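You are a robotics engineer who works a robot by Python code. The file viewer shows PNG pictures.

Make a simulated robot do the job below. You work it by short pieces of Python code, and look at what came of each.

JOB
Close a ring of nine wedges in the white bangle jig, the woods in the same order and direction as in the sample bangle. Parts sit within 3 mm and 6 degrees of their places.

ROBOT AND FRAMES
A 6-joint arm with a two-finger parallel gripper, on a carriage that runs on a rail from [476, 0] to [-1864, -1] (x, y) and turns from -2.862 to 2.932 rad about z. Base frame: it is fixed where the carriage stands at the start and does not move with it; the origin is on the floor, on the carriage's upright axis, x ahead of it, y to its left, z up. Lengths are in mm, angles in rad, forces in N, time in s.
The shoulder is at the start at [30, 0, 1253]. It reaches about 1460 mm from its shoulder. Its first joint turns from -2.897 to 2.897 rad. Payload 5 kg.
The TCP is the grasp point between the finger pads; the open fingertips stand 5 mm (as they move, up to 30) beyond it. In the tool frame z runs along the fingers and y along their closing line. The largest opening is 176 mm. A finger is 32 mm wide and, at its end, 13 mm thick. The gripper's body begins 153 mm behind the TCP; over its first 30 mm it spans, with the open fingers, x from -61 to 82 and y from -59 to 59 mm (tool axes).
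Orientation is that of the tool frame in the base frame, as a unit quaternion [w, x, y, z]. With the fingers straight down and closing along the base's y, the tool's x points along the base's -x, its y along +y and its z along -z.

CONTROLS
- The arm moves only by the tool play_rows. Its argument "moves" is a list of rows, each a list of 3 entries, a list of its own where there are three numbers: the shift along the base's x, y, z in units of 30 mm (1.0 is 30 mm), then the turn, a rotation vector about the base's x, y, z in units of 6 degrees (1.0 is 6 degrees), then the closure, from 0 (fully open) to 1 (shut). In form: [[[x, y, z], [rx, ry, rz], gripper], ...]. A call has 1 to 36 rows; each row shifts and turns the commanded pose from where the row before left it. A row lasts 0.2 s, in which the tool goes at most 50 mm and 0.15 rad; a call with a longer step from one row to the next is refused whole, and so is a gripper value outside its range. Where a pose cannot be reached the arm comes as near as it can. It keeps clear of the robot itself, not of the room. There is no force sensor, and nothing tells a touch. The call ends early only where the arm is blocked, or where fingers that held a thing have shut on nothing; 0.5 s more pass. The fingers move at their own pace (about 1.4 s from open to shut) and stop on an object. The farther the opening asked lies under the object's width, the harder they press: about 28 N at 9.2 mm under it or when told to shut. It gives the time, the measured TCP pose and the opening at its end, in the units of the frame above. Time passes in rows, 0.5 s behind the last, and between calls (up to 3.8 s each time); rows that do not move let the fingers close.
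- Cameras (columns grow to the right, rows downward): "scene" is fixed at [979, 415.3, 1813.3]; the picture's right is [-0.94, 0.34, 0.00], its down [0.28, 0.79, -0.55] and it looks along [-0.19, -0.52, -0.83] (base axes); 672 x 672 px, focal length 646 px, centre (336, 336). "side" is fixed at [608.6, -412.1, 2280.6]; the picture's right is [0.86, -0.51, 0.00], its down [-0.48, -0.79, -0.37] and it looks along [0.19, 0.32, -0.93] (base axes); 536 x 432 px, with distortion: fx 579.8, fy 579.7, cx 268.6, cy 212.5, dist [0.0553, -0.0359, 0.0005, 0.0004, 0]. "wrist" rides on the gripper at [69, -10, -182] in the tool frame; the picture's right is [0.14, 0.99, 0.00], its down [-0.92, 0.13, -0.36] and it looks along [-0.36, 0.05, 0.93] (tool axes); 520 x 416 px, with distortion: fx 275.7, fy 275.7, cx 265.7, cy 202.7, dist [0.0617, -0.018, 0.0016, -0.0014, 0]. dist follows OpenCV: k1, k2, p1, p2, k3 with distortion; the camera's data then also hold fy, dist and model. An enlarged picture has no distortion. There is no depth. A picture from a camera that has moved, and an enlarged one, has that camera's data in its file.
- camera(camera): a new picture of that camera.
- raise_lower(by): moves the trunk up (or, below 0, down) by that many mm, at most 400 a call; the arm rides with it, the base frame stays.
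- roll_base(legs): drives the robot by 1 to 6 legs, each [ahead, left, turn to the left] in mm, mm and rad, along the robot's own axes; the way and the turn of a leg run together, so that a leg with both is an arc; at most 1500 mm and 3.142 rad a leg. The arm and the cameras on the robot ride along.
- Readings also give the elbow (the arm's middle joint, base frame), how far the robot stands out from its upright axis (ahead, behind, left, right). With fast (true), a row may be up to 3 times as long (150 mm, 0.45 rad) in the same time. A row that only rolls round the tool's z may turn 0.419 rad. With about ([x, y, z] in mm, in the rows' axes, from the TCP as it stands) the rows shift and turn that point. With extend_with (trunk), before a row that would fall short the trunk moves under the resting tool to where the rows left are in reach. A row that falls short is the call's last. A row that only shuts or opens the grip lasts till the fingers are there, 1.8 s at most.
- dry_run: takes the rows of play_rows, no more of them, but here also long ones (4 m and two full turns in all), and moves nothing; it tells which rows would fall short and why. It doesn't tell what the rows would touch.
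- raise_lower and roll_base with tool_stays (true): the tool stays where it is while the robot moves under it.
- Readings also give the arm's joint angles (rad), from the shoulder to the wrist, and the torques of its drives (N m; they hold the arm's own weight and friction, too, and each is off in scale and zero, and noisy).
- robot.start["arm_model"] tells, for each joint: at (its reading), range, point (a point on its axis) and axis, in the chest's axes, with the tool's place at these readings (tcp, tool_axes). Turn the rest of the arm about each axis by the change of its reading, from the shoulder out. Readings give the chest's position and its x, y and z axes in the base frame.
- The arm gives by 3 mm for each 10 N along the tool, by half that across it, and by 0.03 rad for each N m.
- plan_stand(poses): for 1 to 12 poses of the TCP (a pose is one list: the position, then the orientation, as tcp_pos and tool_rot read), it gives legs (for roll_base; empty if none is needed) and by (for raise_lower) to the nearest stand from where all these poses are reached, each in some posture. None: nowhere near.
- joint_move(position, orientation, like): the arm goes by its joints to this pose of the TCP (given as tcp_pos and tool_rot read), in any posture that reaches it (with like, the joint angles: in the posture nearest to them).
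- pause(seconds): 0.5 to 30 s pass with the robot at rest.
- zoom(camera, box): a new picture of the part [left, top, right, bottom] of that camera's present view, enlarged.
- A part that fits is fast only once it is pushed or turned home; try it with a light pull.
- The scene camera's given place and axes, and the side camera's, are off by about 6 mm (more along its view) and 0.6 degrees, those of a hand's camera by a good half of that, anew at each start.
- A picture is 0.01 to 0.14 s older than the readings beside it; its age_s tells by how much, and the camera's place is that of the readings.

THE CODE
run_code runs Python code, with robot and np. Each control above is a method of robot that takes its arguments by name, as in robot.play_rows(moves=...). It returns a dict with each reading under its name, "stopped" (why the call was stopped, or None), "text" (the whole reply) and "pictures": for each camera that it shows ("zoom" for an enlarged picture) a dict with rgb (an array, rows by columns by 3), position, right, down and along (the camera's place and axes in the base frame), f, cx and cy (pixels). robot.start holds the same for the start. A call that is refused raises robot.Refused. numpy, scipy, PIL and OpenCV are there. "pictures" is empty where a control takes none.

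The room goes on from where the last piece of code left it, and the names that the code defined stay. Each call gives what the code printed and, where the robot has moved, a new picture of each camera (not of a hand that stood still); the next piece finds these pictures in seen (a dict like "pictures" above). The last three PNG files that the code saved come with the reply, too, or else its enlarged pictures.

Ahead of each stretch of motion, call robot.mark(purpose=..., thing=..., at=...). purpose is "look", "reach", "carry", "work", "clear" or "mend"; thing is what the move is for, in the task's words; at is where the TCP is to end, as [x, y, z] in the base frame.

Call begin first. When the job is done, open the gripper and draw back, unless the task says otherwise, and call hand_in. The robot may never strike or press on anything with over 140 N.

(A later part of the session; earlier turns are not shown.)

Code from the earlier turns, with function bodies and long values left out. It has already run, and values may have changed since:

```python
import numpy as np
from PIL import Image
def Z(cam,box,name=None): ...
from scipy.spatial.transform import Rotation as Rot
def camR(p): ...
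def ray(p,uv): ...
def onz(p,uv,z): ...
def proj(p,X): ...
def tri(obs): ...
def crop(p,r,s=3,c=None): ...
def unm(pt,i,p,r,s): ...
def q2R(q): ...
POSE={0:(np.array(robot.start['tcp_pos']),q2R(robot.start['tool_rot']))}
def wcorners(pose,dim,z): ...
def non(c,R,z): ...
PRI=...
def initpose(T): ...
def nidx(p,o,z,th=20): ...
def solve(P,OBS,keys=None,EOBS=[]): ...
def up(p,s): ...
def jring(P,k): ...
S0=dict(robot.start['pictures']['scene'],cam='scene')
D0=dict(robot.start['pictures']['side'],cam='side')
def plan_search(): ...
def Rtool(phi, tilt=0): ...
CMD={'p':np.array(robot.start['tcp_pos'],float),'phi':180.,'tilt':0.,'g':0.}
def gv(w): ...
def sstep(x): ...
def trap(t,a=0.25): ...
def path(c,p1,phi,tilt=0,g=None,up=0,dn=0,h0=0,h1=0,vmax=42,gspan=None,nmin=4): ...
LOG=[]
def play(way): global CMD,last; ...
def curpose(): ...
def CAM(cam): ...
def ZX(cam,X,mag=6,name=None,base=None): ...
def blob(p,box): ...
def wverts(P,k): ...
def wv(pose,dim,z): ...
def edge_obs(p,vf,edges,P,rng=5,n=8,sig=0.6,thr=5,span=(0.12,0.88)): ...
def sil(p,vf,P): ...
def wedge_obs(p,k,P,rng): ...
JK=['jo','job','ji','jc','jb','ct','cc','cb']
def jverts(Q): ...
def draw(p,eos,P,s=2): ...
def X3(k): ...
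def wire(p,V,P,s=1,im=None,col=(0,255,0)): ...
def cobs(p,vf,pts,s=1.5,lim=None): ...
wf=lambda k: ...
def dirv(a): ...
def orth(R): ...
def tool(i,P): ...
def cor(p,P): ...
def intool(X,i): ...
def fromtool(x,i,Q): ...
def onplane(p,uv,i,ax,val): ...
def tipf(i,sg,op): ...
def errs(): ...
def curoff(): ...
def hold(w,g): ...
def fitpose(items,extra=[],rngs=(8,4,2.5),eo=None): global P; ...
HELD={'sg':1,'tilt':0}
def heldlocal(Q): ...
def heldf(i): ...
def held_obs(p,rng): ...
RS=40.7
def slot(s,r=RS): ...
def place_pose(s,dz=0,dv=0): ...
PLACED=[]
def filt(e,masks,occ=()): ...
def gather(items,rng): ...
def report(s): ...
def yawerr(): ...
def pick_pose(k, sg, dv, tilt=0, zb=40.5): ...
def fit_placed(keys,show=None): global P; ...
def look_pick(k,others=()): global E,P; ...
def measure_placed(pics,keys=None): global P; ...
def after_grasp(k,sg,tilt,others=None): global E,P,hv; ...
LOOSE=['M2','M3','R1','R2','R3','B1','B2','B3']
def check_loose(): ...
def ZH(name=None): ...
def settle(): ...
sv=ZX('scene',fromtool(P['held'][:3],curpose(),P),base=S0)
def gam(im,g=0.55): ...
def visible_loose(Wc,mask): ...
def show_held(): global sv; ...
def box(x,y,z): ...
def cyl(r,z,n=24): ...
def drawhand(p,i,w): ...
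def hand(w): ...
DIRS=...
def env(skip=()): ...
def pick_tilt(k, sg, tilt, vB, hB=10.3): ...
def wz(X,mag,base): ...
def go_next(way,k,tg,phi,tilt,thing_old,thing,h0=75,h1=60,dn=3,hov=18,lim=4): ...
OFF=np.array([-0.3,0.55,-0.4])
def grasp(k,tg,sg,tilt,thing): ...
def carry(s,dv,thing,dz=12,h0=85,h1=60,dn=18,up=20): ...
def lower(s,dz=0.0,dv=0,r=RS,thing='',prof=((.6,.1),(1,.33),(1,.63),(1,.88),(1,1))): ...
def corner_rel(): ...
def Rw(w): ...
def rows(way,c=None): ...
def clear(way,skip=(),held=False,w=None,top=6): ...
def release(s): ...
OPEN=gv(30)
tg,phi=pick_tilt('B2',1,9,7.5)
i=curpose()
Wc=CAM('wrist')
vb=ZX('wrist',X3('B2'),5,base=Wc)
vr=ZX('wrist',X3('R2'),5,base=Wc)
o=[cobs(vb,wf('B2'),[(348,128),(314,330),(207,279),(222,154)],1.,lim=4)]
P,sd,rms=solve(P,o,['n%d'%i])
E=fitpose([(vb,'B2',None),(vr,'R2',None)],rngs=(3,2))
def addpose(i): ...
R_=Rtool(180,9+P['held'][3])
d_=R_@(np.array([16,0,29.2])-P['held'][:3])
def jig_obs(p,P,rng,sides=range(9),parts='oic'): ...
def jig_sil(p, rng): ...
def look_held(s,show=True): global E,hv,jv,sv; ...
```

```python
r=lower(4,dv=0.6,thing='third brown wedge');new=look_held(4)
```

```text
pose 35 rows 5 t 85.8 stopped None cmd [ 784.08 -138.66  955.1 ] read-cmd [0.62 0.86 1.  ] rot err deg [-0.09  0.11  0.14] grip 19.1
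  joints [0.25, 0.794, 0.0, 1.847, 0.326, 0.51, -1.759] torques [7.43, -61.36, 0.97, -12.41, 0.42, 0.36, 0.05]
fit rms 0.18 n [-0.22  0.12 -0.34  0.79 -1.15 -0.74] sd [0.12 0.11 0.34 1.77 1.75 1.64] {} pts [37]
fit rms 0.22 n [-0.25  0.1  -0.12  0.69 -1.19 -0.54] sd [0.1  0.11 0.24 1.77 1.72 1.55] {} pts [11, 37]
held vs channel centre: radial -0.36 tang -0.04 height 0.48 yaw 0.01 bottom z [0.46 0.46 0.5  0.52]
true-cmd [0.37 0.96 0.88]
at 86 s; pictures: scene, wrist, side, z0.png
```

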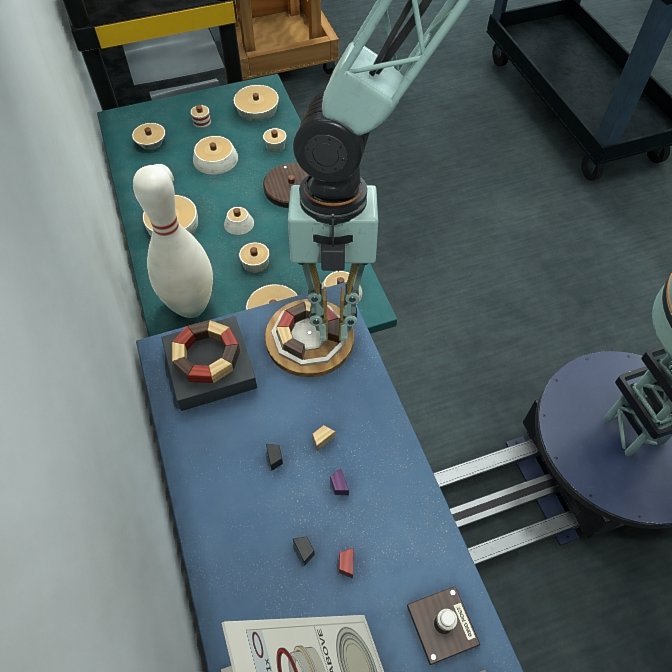

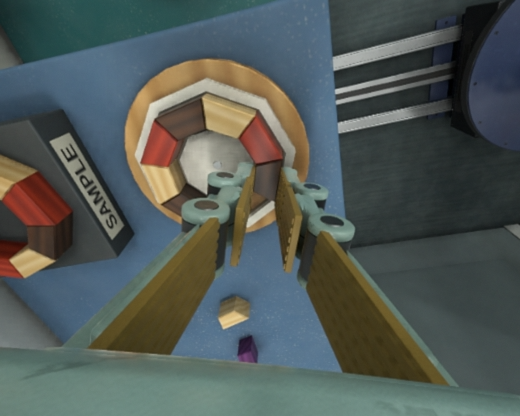

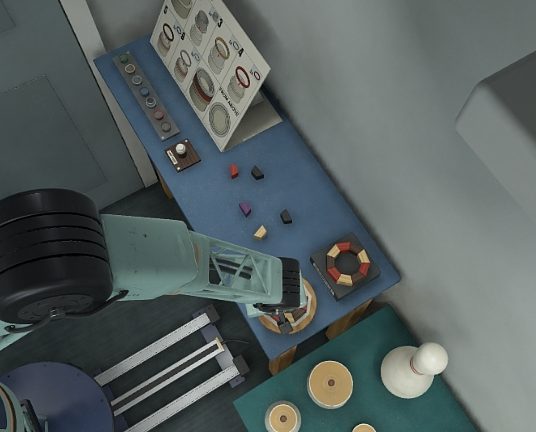

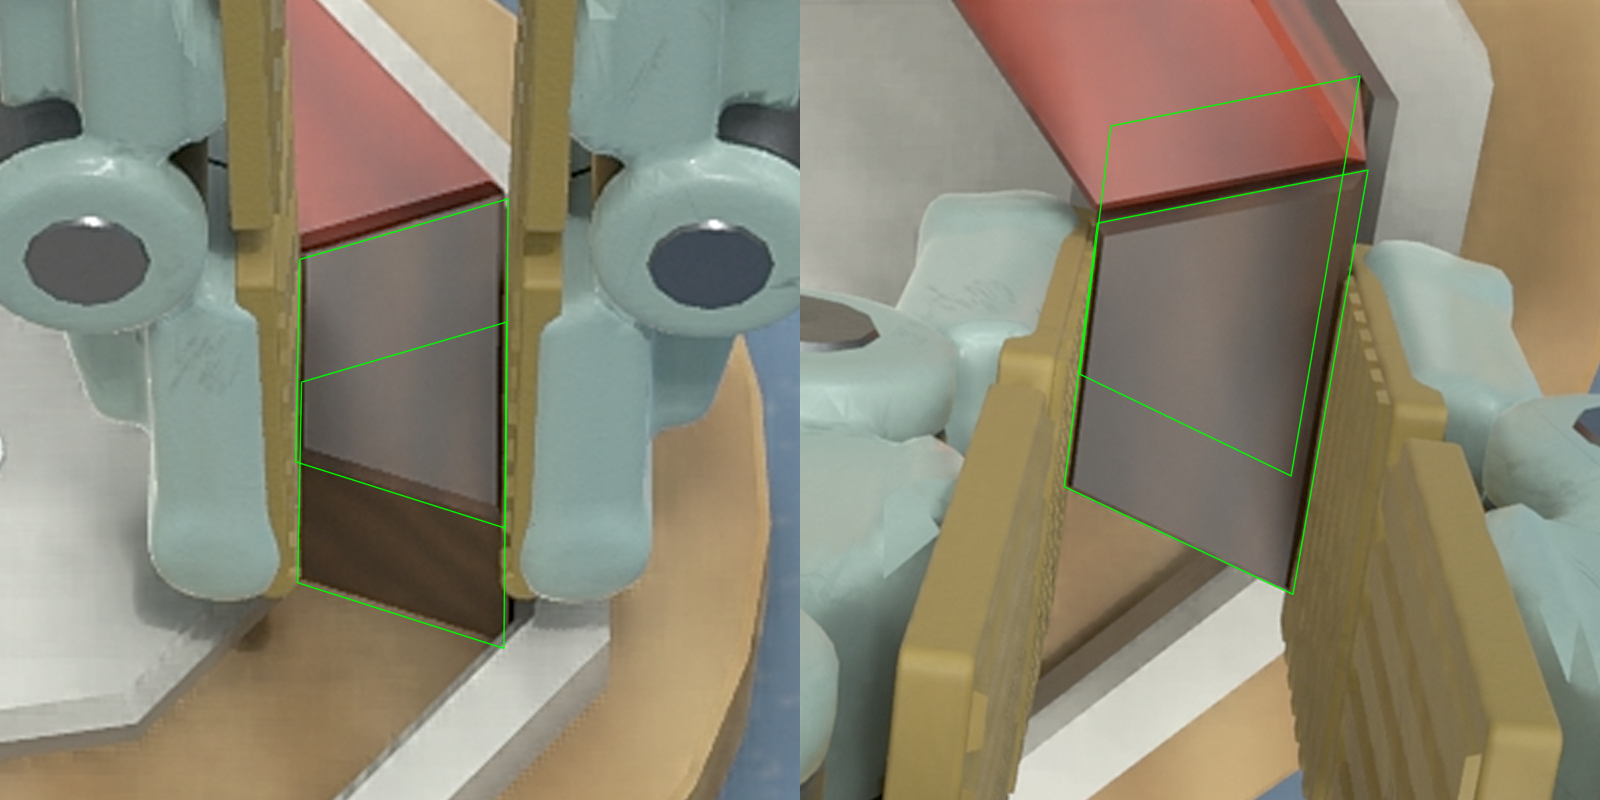

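```python
def snug(s,dr,dv,thing):
    a=slot(s)[1];w=dict(CMD,p=CMD['p']+dr*dirv(a)+dv*dirv(a+90))
    release(s);P['s%d'%s][:2]+=(w['p']-CMD['p'])[:2]
    robot.mark(purpose='carry',thing=thing,at=w['p'].tolist());play([w,w])
    return hold(CMD,OPEN)
def look_pick(k,others=()):
    global E,P
    addpose(curpose());Wc=settle();vs=[wz(X3(o),5,Wc) for o in (k,)+tuple(others)]
    before=wire(vs[0],wverts(P,k),P)
    E=fitpose([(p,o,None) for p,o in zip(vs,(k,)+tuple(others))],rngs=(10,5,2.5))
    print('wedge in tool',intool(np.r_[P[k][:2],P['zt']],curpose()),'true-cmd',curoff())
    a,b=fit_placed([]);ia=a['rgb'].copy();ib=b['rgb'].copy()
    for s in PLACED[-1:]:ia=wire(a,wverts(P,s),P,1,ia);ib=wire(b,wverts(P,s),P,1,ib)
    top=np.hstack([before[:410,:520],draw(vs[0],E,P,1)[:410,:520]]);bot=np.hstack([ia[100:530,76:596],ib[:430,8:528]])
    Image.fromarray(np.vstack([top,bot])).save('z0.png');return a,b
_=check_loose()
tg,phi=pick_pose('R2',1,6.5)
r=go_next(snug(4,0.6,0.8,'third brown wedge'),'R2',tg,phi,0,'third brown wedge','third red wedge',h0=75,h1=55,dn=6,lim=8)
ja,jb=look_pick('R2',('M2',))
```

```text
M2 39 median px 0.11; R2 25 median px 0.27; 
pose 36 rows 2 t 86.2 stopped None cmd [ 783.25 -139.21  955.1 ] read-cmd [1.35 0.91 1.  ] rot err deg [-0.03  0.    0.29] grip 19.1
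  joints [0.251, 0.794, 0.0, 1.847, 0.33, 0.508, -1.766] torques [7.59, -60.08, 0.53, -12.14, 0.06, 0.23, 0.18]
[('K2', (12.8, 'tip-1', 13)), ('s5', (22.3, 'tip-1', 0)), ('s6', (31.6, 'tip-1', 0)), ('s1', (32.6, 'tip-1', 0)), ('jig', (33.4, 'tip1', 0)), ('s7', (39.4, 'tip-1', 0))]
pose 37 rows 1 t 87.0 stopped None cmd [ 783.25 -139.21  955.1 ] read-cmd [-0.55  0.01  0.2 ] rot err deg [-0.02  0.01  0.14] grip 30.3
  joints [0.251, 0.794, 0.0, 1.85, 0.332, 0.506, -1.768] torques [7.24, -62.37, 1.05, -13.04, 0.34, 0.47, 0.28]
pose 38 rows 16 t 90.5 stopped None cmd [886.3  206.4  958.65] read-cmd [-1.5   0.3   0.15] rot err deg [0.06 0.32 0.1 ] grip 30.3
  joints [-0.236, 0.908, 0.0, 1.52, 0.003, 0.717, -0.97] torques [7.56, -71.83, 0.48, -16.46, 0.03, 0.36, 0.14]
fit rms 0.30 n [ 0.55  0.62  0.02 -0.65 -2.49 -0.93] sd [0.08 0.13 0.28 1.7  1.66 1.43] {} pts [38]
wedge in tool [-6.43 -0.92 59.06] true-cmd [-0.94  0.92  0.17]
at 91 s; pictures: scene, wrist, side, z0.png
```

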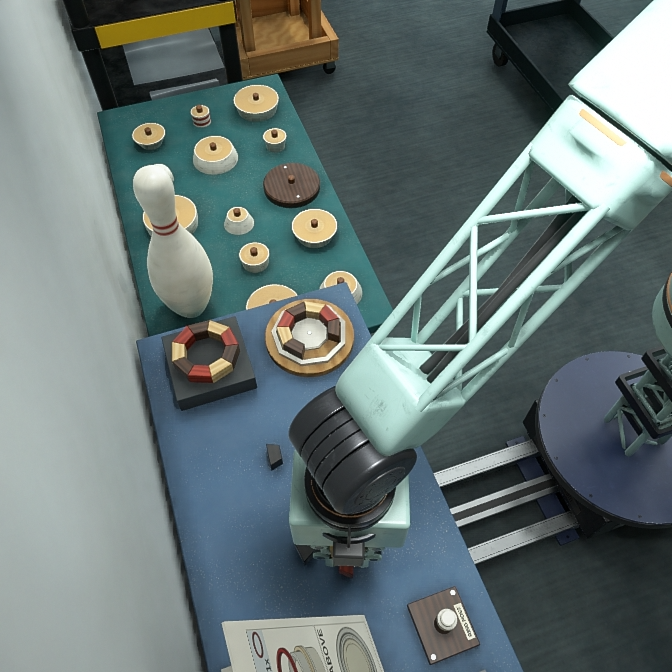

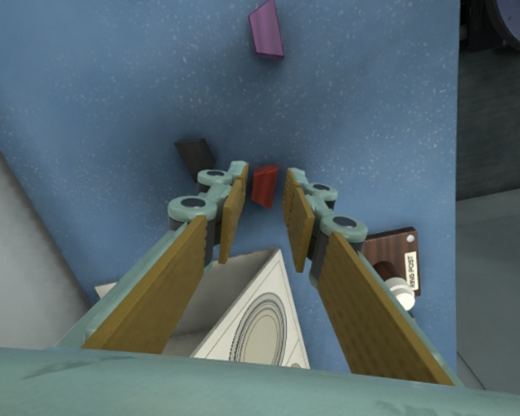

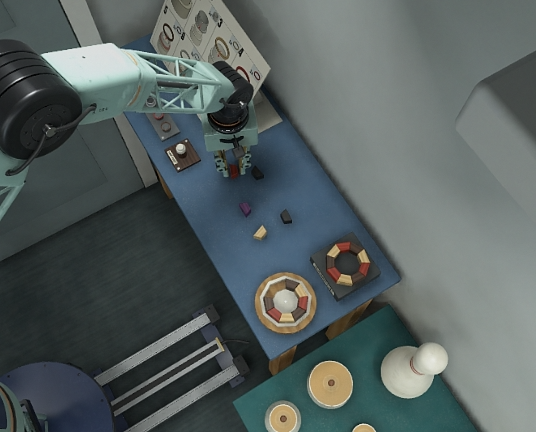

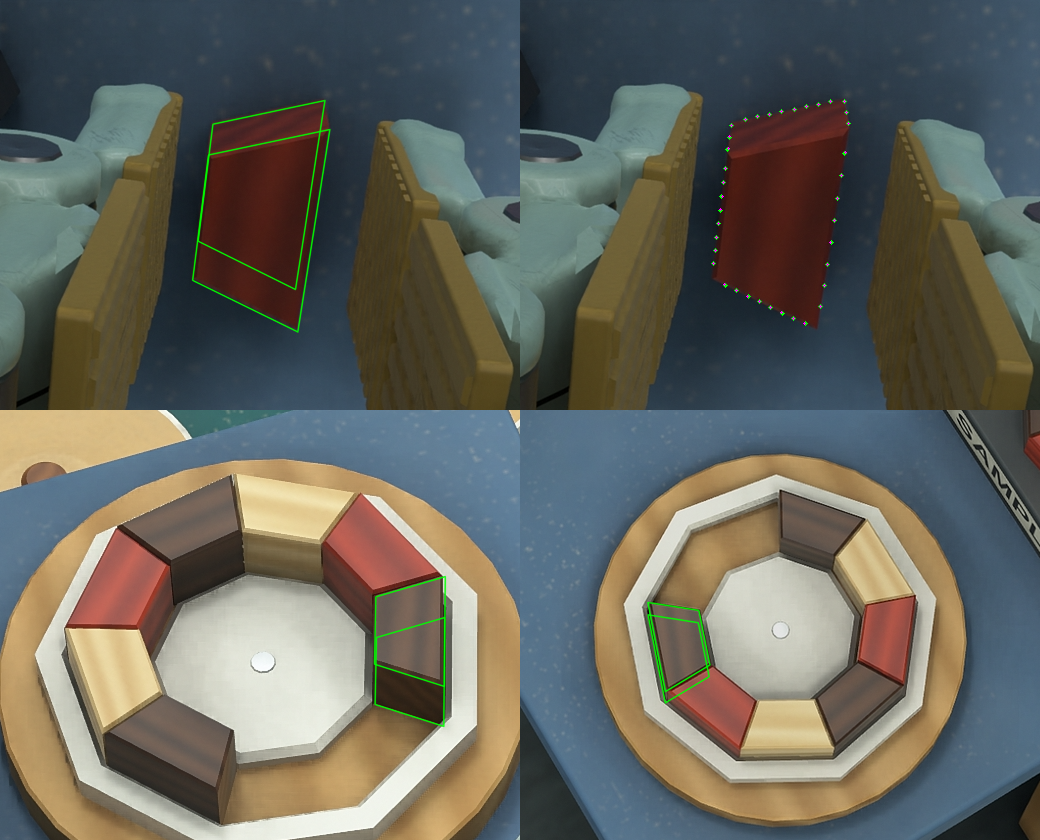

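```python
r=grasp('R2',tg,1,0,'third red wedge')
assert P['held'][0]<-5.3 and P['held'][2]>38
r=carry(2,2.5,'third red wedge',h0=70,h1=50);new=look_held(2)
```

```text
pose 39 rows 5 t 92.3 stopped None cmd [886.43 206.33 940.35] read-cmd [-0.73 -0.53  0.65] rot err deg [0.12 0.22 0.17] grip 19.1
  joints [-0.236, 0.925, 0.0, 1.525, 0.005, 0.693, -0.974] torques [6.67, -70.77, 0.46, -16.13, 0.15, 0.34, 0.23]
refs []
predicted held [-6.93 -0.1  40.98]
held [-6.03  0.47 40.23  1.01] 1.0288436672196362 true-cmd [-0.59  0.21  0.38]
[('s1', (2.3, 'held', 15)), ('jig', (4.2, 'held', 16)), ('s4', (5.7, 'tip-1', 17)), ('K2', (15.1, 'tip-1', 0)), ('s0', (21.5, 'tip-1', 17)), ('s5', (25.4, 'tip-1', 16)), ('s8', (33.9, 'tip-1', 16)), ('s6', (40.3, 'kn-1', 17))]
pose 40 rows 18 t 96.3 stopped None cmd [ 819.77 -113.41  965.79] read-cmd [-0.47 -1.69  0.41] rot err deg [-0.24 -0.09 -0.22] grip 19.1
  joints [0.143, 0.81, 0.0, 1.752, -0.003, 0.578, 0.037] torques [7.16, -63.67, 0.5, -14.5, 0.12, 0.26, 0.12]
fit rms 0.18 n [-0.08  0.93 -0.11  1.8   0.87  1.65] sd [0.13 0.15 0.37 1.74 1.76 1.67] {} pts [40]
fit rms 0.23 n [-0.1   0.9  -0.02  1.75  0.88  1.32] sd [0.12 0.13 0.31 1.73 1.72 1.52] {} pts [24, 40]
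held vs channel centre: radial -1.15 tang 2.49 height 12.79 yaw -0.14 bottom z [13.07 13.   12.63 12.47]
true-cmd [-0.57 -0.8   0.39]
at 96 s; pictures: scene, wrist, side, z1.png, z0.png
```

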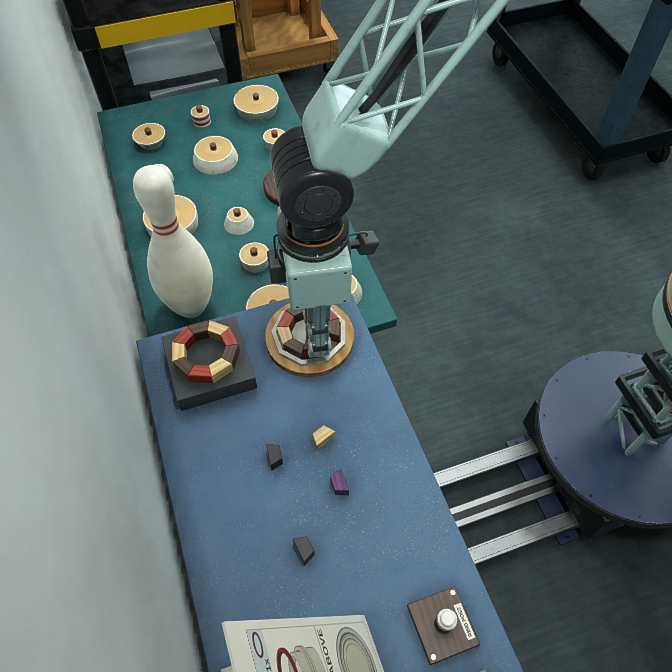

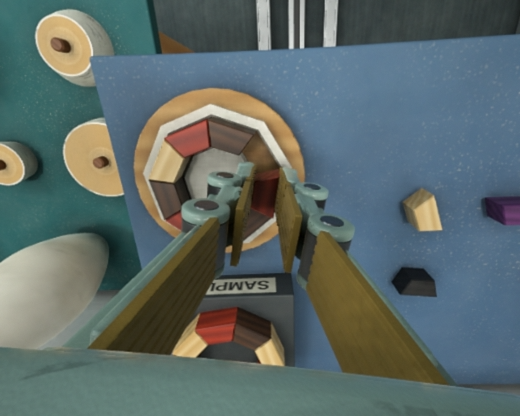

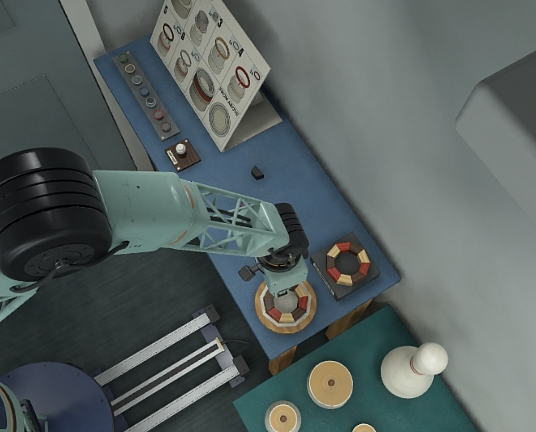

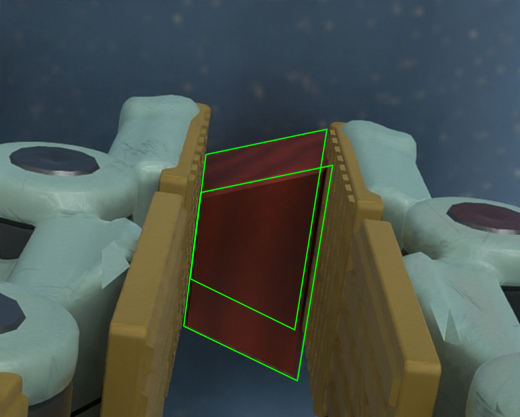

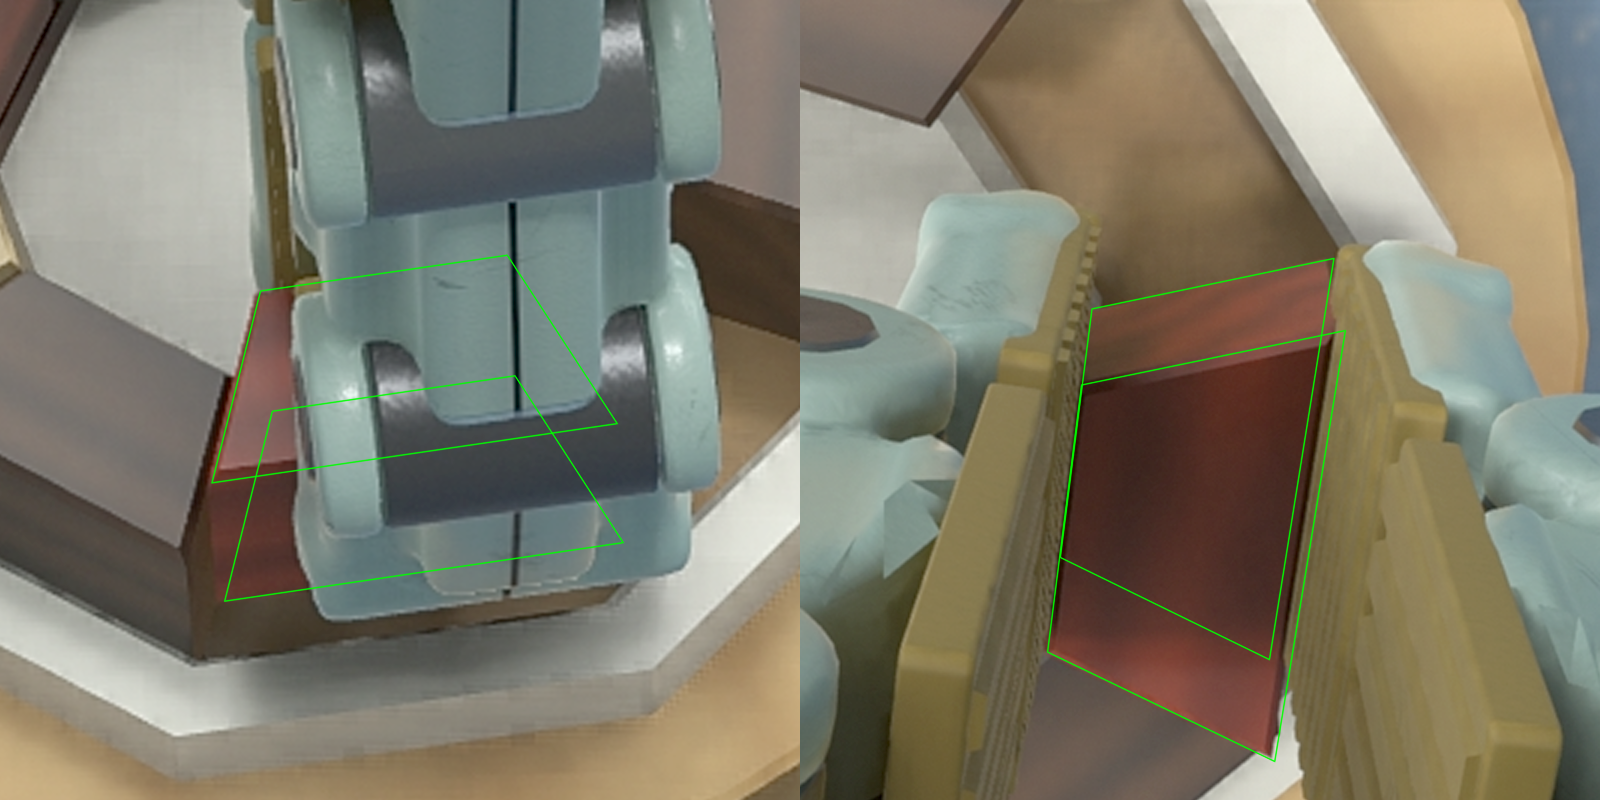

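```python
def held_obs(p,rng):
    vf=heldf(p['pose']);L=heldlocal(P);near=(0,1) if L[0,0]>L[3,0] else (3,2);far=(3,2) if near==(0,1) else (0,1)
    return [e for e in [edge_obs(p,vf,[(near[0]+4,near[1]+4),far],P,rng,n=12,thr=3)] if e]
P['held']=np.array([-6.3,0.05,40.7,0]);PRI['held']=(P['held'].copy(),np.array([2,.05,.4,.2]))
P,sd,rms=solve(P,[],['held'],held_obs(hv,3));print(P['held'],rms);report(2)
r=lower(2,dv=-0.5,thing='third red wedge');new=look_held(2)
```

```text
[-6.4   0.05 40.76 -0.  ] 0.5435394964650848
held vs channel centre: radial -1.56 tang 2.13 height 12.27 yaw -0.14 bottom z [12.23 12.28 12.3  12.27]
pose 41 rows 5 t 97.5 stopped None cmd [ 822.62 -112.69  953.51] read-cmd [-1.62 -0.31  0.39] rot err deg [-0.24 -0.09 -0.12] grip 19.1
  joints [0.141, 0.827, 0.0, 1.745, -0.003, 0.567, 0.037] torques [6.47, -62.29, 0.56, -13.35, 0.29, 0.07, 0.21]
fit rms 0.34 n [0.91 0.61 0.96 1.24 0.68 1.13] sd [0.12 0.14 0.35 1.74 1.76 1.66] {} pts [40]
fit rms 0.34 n [0.91 0.63 1.2  1.06 0.62 0.97] sd [0.1  0.12 0.3  1.73 1.71 1.49] {} pts [24, 40]
held vs channel centre: radial 0.68 tang -0.25 height 1.19 yaw -0.16 bottom z [1.14 1.2  1.24 1.19]
true-cmd [-0.71  0.32  1.59]
at 98 s; pictures: scene, wrist, side, z0.png
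```

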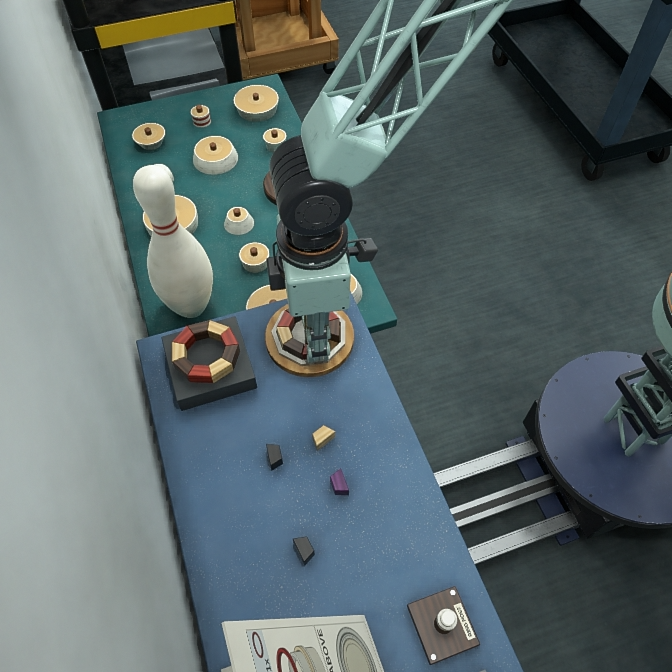

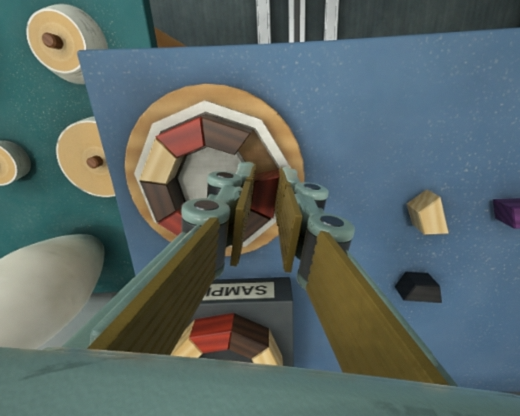

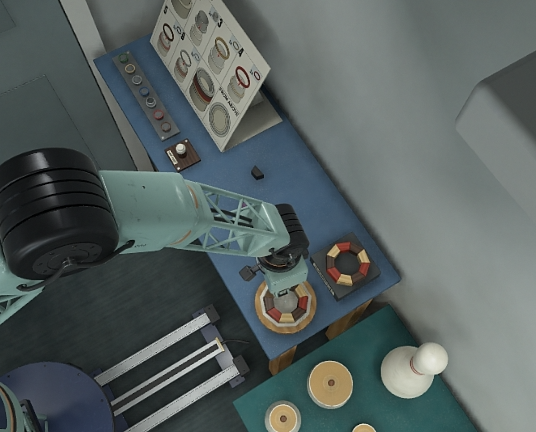

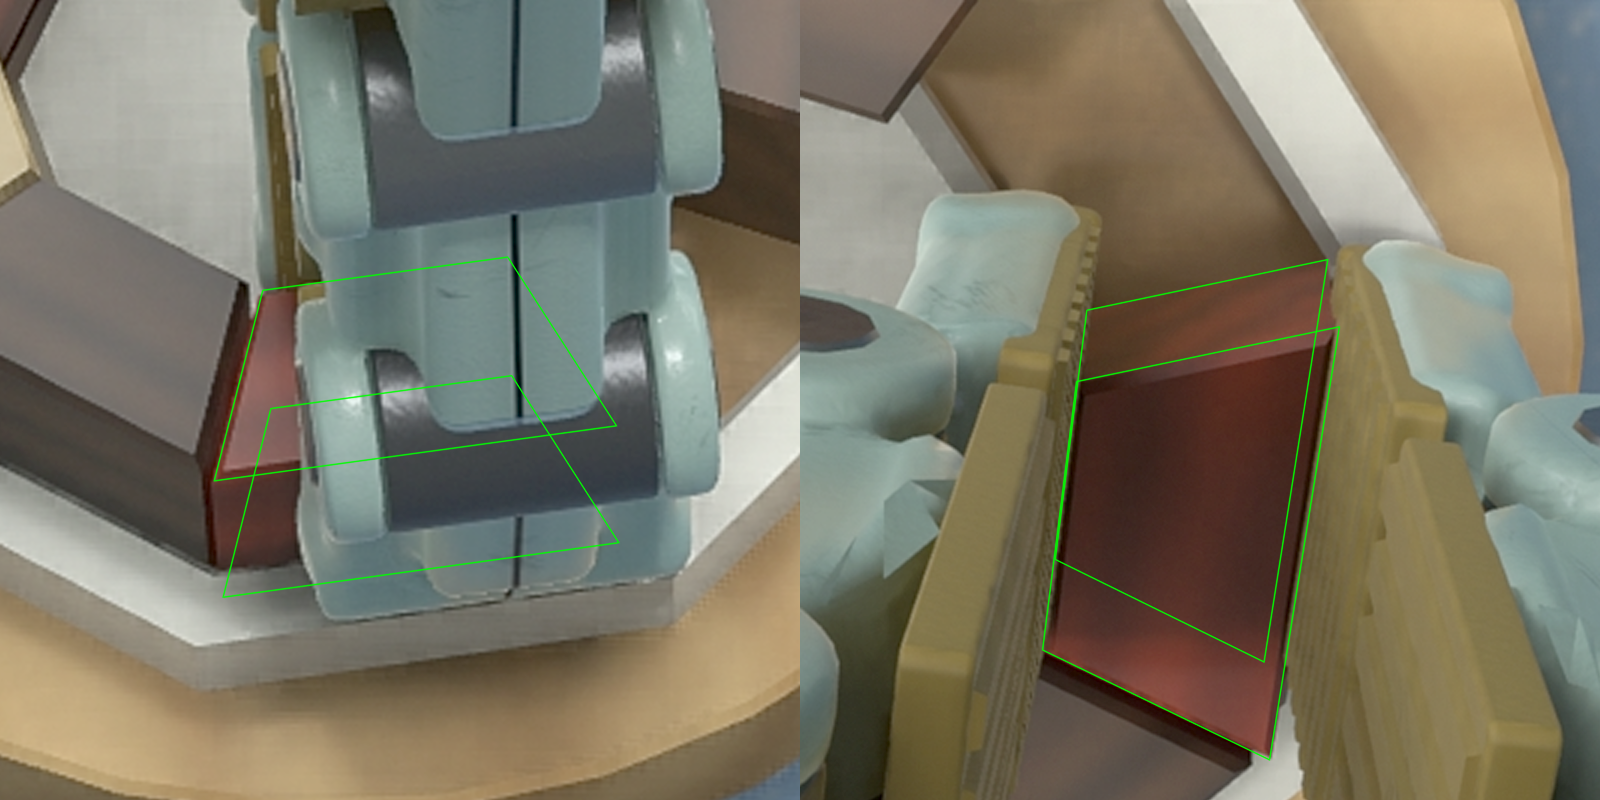

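```python
_=check_loose()
phi=(P['M2'][2]+90)%360
tg=np.r_[P['M2'][:2],P['zt']+12.4]-5.4*dirv(phi)-Rtool(phi,-30)@[-16,0,29.2];print(tg,phi)
w2=path(dict(CMD,g=OPEN),tg-OFF+[0,0,17],phi,tilt=-30,up=18,dn=3,h0=55,h1=40)
_=clear(w2+[dict(w2[-1],p=tg)],skip=('M2',))
save=(P['held'].copy(),dict(HELD))
HELD.update(sg=1,tilt=-30);P['held']=np.r_[(np.r_[P['M2'][:2],P['zt']]-tg)@Rtool(phi,-30),0];print(P['held'])
P['s2']=np.r_[slot(2,41.0)[0][:2]-0.25*dirv(170)[:2],slot(2)[1]];PLACED.append('s2')
t3,f3=place_pose(3);w3=dict(p=t3,phi=f3,tilt=-30,g=OPEN)
_=clear([w3],w=19,held=False,skip=('M2',));_=clear([w3],w=30,skip=('M2',));_=clear([w3],w=19,held=True,skip=('M2',))
PLACED.remove('s2');P['held']=save[0];HELD.update(save[1])
print(robot.dry_run(moves=rows(w2+[dict(w2[-1],p=tg),w3]))['text'])
```

```text
M2 39 median px 0.11; 
[865.57  28.62 945.44] 201.06634703584427
[('wall', (2.0, 'wrist', 8)), ('s1', (4.4, 'tip-1', 0)), ('s4', (7.1, 'tip-1', 0)), ('jig', (8.6, 'tip1', 0)), ('P', (15.7, 'kn1', 9)), ('s0', (18.6, 'tip-1', 0))]
[-17.52   0.    42.64   0.  ]
[('s4', (1.4, 'tip-1', 0)), ('s2', (1.5, 'tip-1', 0)), ('jig', (4.4, 'tip-1', 0)), ('s5', (10.7, 'tip-1', 0)), ('s1', (15.6, 'kn-1', 0)), ('s0', (21.3, 'kn-1', 0))]
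[('s4', (3.6, 'tip-1', 0)), ('jig', (4.4, 'tip-1', 0)), ('s2', (4.8, 'tip-1', 0)), ('s5', (10.3, 'tip-1', 0)), ('s1', (15.6, 'tip-1', 0)), ('s0', (19.0, 'kn-1', 0))]
[('jig', (-7.8, 'held', 0)), ('s2', (0.8, 'held', 0)), ('s4', (1.2, 'held', 0)), ('s5', (10.7, 'tip-1', 0)), ('s1', (15.6, 'kn-1', 0)), ('s0', (21.3, 'kn-1', 0))]
every row is in reach
at 98 s; pictures: scene, wrist, side, 414_zoom.png
```

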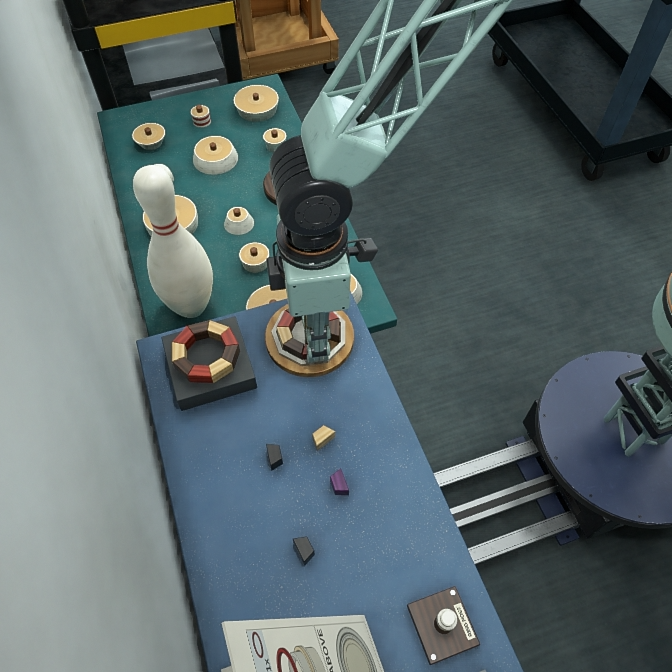

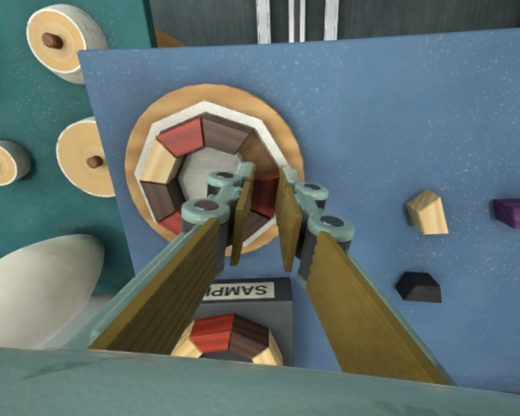

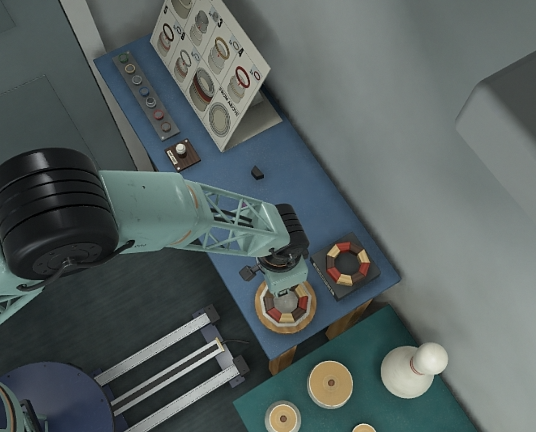

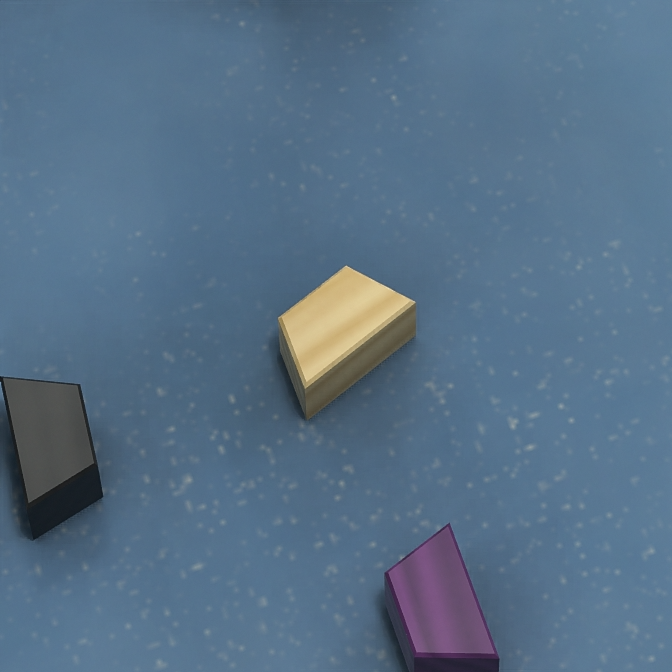

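```python
_hand=hand
def hand(w):
    H=_hand(w);H['wrist']=DIRS[:3000:15]*64+[0,0,-333];return H
tg=np.r_[P['M2'][:2],P['zt']+12.5]-5.6*dirv(phi)-Rtool(phi,-29)@[-16,0,29.2]
r=go_next(release(2),'M2',tg,phi,-29,'third red wedge','last pale wedge',h0=55,h1=40,dn=3,hov=17,lim=10)
ja,jb=look_pick('M2')
Image.fromarray(up(ja,2)).save('z1.png')
```

```text
[('wall', (21.9, 'wrist', 6)), ('P', (29.9, 'tip1', 6)), ('s1', (30.4, 'tip-1', 0)), ('s4', (36.7, 'tip-1', 0)), ('s0', (37.9, 'tip-1', 0)), ('jig', (43.6, 'tip-1', 0))]
pose 42 rows 1 t 98.3 stopped None cmd [ 822.62 -112.69  953.51] read-cmd [-1.72 -1.51 -0.61] rot err deg [-0.24 -0.09 -0.12] grip 30.1
  joints [0.141, 0.827, 0.0, 1.747, -0.003, 0.564, 0.038] torques [6.85, -64.98, 0.4, -13.65, 0.16, 0.5, 0.25]
pose 43 rows 9 t 100.6 stopped None cmd [865.51  27.94 962.95] read-cmd [-0.11  0.46  0.15] rot err deg [ 0.26  0.14 -0.19] grip 30.1
  joints [-0.086, 1.089, 0.0, 1.161, -0.133, 1.386, -0.223] torques [6.62, -77.67, 0.57, -16.99, -0.09, 1.9, 0.2]
fit rms 0.50 n [ 1.22  1.07 -0.42 -1.93 -2.25  1.57] sd [0.11 0.08 0.31 1.69 1.64 1.52] {} pts [35]
wedge in tool [-23.97  -0.58  58.65] true-cmd [ 1.1   1.53 -0.27]
at 101 s; pictures: scene, wrist, side, z0.png, z1.png
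```

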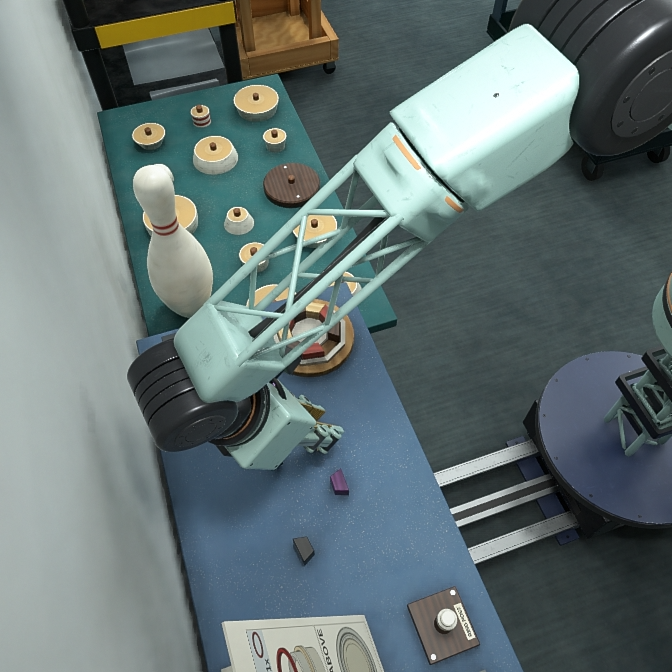

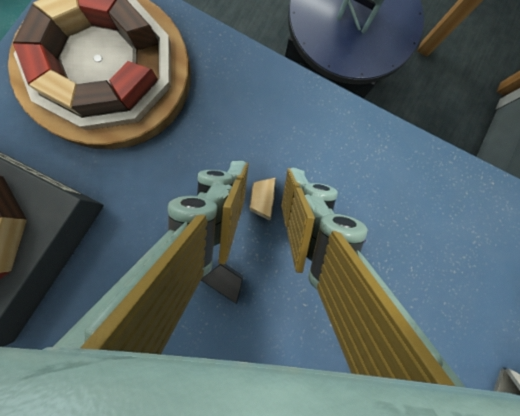

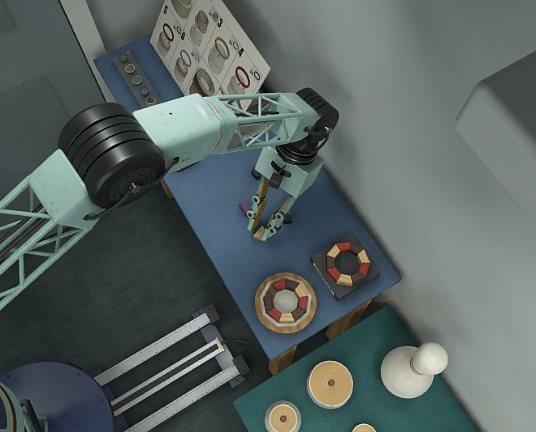

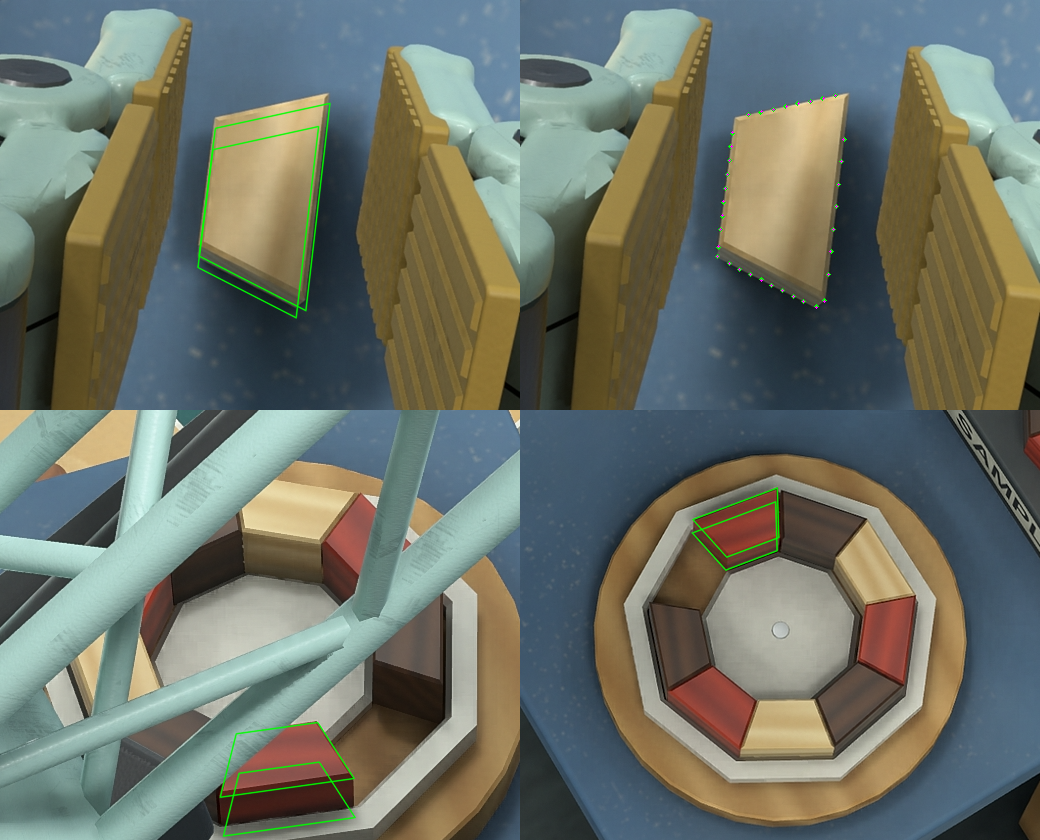

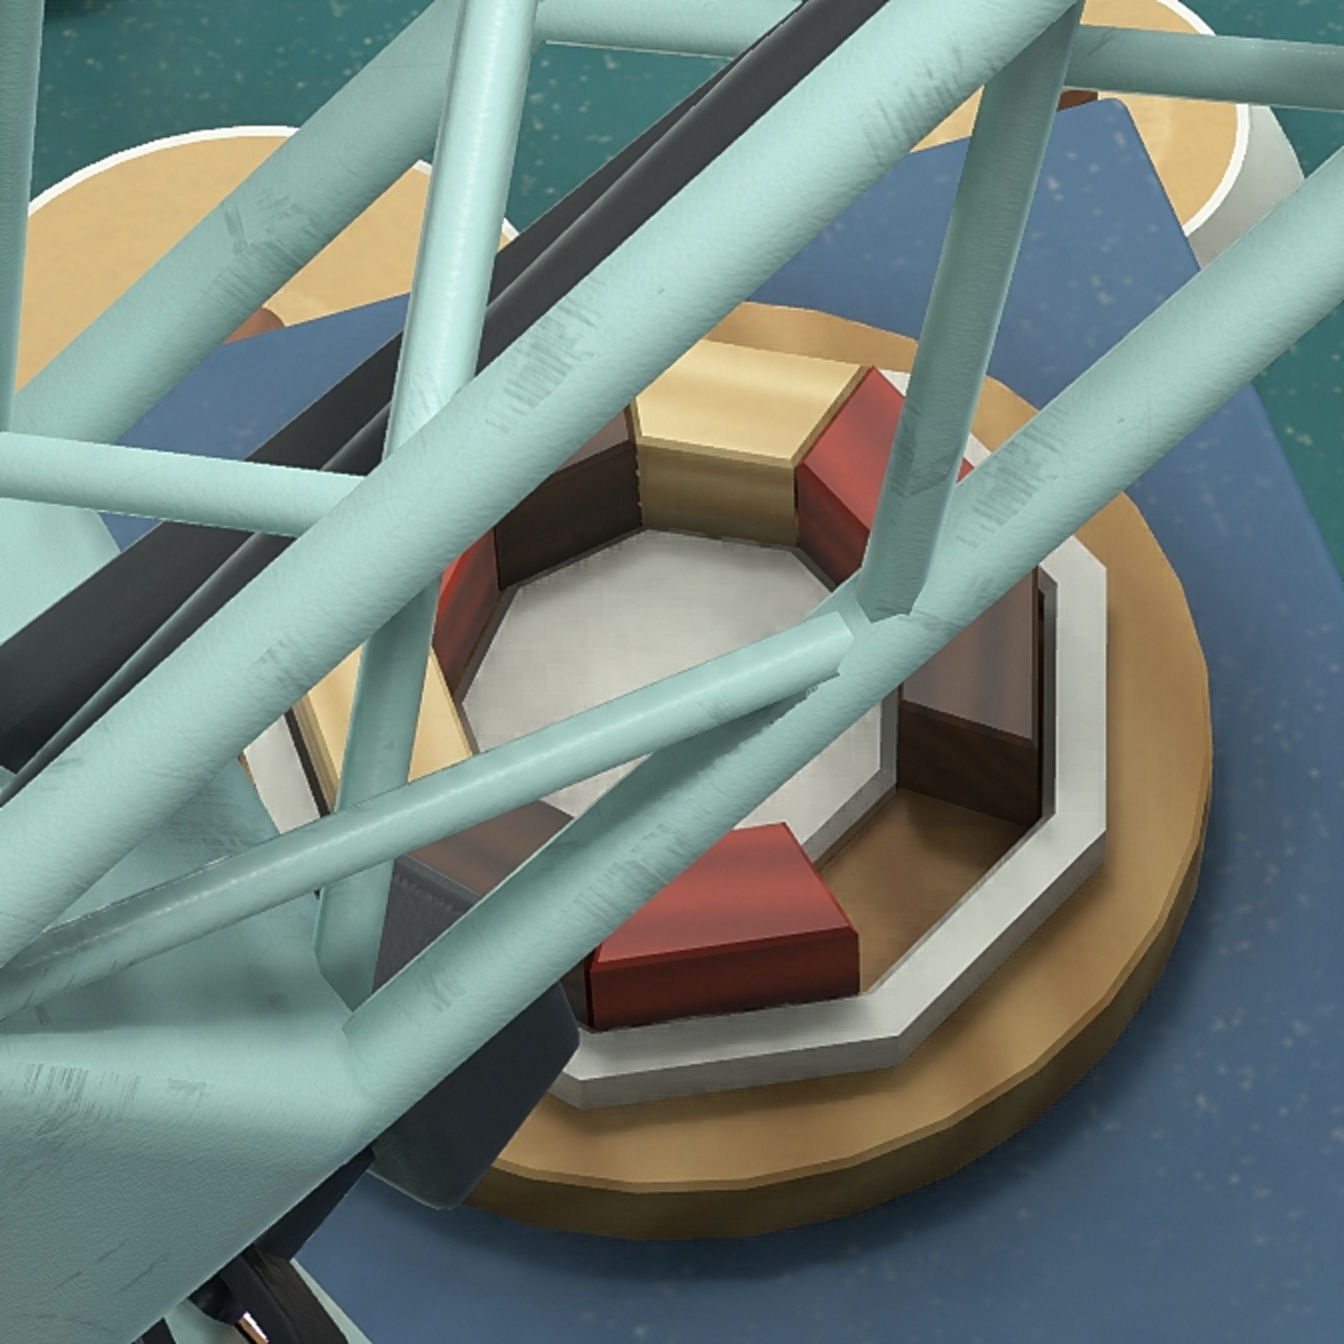

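```python
c3,a3=slot(3,0)
def uv3(X):d=np.atleast_2d(X)-c3;return np.c_[d@dirv(a3),d@dirv(a3+90),d[:,2]]
G=uv3(onz(cor(ja,P),np.array([(784,822),(859,936),(898,706),(1036,749)])/2,P['zf'][0]+P['dim'][3]));print(G)
half=lambda u:(u-(RS-39.93))*np.tan(np.radians(20))
print('clearances',np.abs(G[:,1])-half(G[:,0]))
def after_grasp(k,sg,tilt):
    global P,E,hv,jv
    HELD.update(sg=sg,tilt=tilt);i=curpose();addpose(i);Wc=settle();hv=ZH();jv=wz(X3('jig'),2.5,Wc)
    fitpose([],rngs=(7,3,2),eo=lambda rng:jig_sil(jv,rng))
    b=intool(np.r_[P[k][:2],P['zt']],i);P['held']=np.r_[b[0],0.05,b[2],0];PRI['held']=(P['held'].copy(),np.array([1,.08,.5,.3]));print('predicted held',b)
    for rng in(4,2.5):
        E=[edge_obs(hv,heldf(i),[(0,1),(6,7)],P,rng,n=12,thr=3)];P,sd,rms=solve(P,[],['held'],E)
    print('held',P['held'],rms,'true-cmd',curoff());LOOSE.remove(k)
    Image.fromarray(wire(hv,heldf(i)(P),P,2)).save('z1.png')
r=grasp('M2',tg,1,-29,'last pale wedge');corner_rel()
b=ZX('side',X3('M2'),base=D0);Image.fromarray(wire(b,heldf(curpose())(P),P,3)[300:1000,400:1200]).save('z0.png')
```

```text
[[ 30.44 -11.93  20.3 ]
 [ 49.92 -18.89  20.3 ]
 [ 29.86  12.14  20.3 ]
 [ 48.59  19.06  20.3 ]]
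clearances [1.13 1.01 1.55 1.66]
pose 44 rows 5 t 102.0 stopped None cmd [865.23  27.74 945.65] read-cmd [-0.73 -0.34  0.15] rot err deg [ 0.26  0.14 -0.19] grip 19.3
  joints [-0.086, 1.107, 0.0, 1.162, -0.133, 1.367, -0.22] torques [6.85, -77.69, 1.78, -16.76, -0.25, 1.97, 0.18]
fit rms 0.61 n [ 0.9   1.63 -0.43 -0.08 -1.09  3.05] sd [0.28 0.17 0.36 1.54 1.67 1.49] {} pts [45]
predicted held [-16.73  -0.65  42.88]
held [-16.2    0.04  42.88  -0.04] 0.16301344001301654 true-cmd [ 0.17  1.29 -0.28]
low pad corner: along 21.50 height 27.59
high pad corner: along -6.47 height 12.06
at 102 s; pictures: scene, wrist, side, z1.png, z0.png
```

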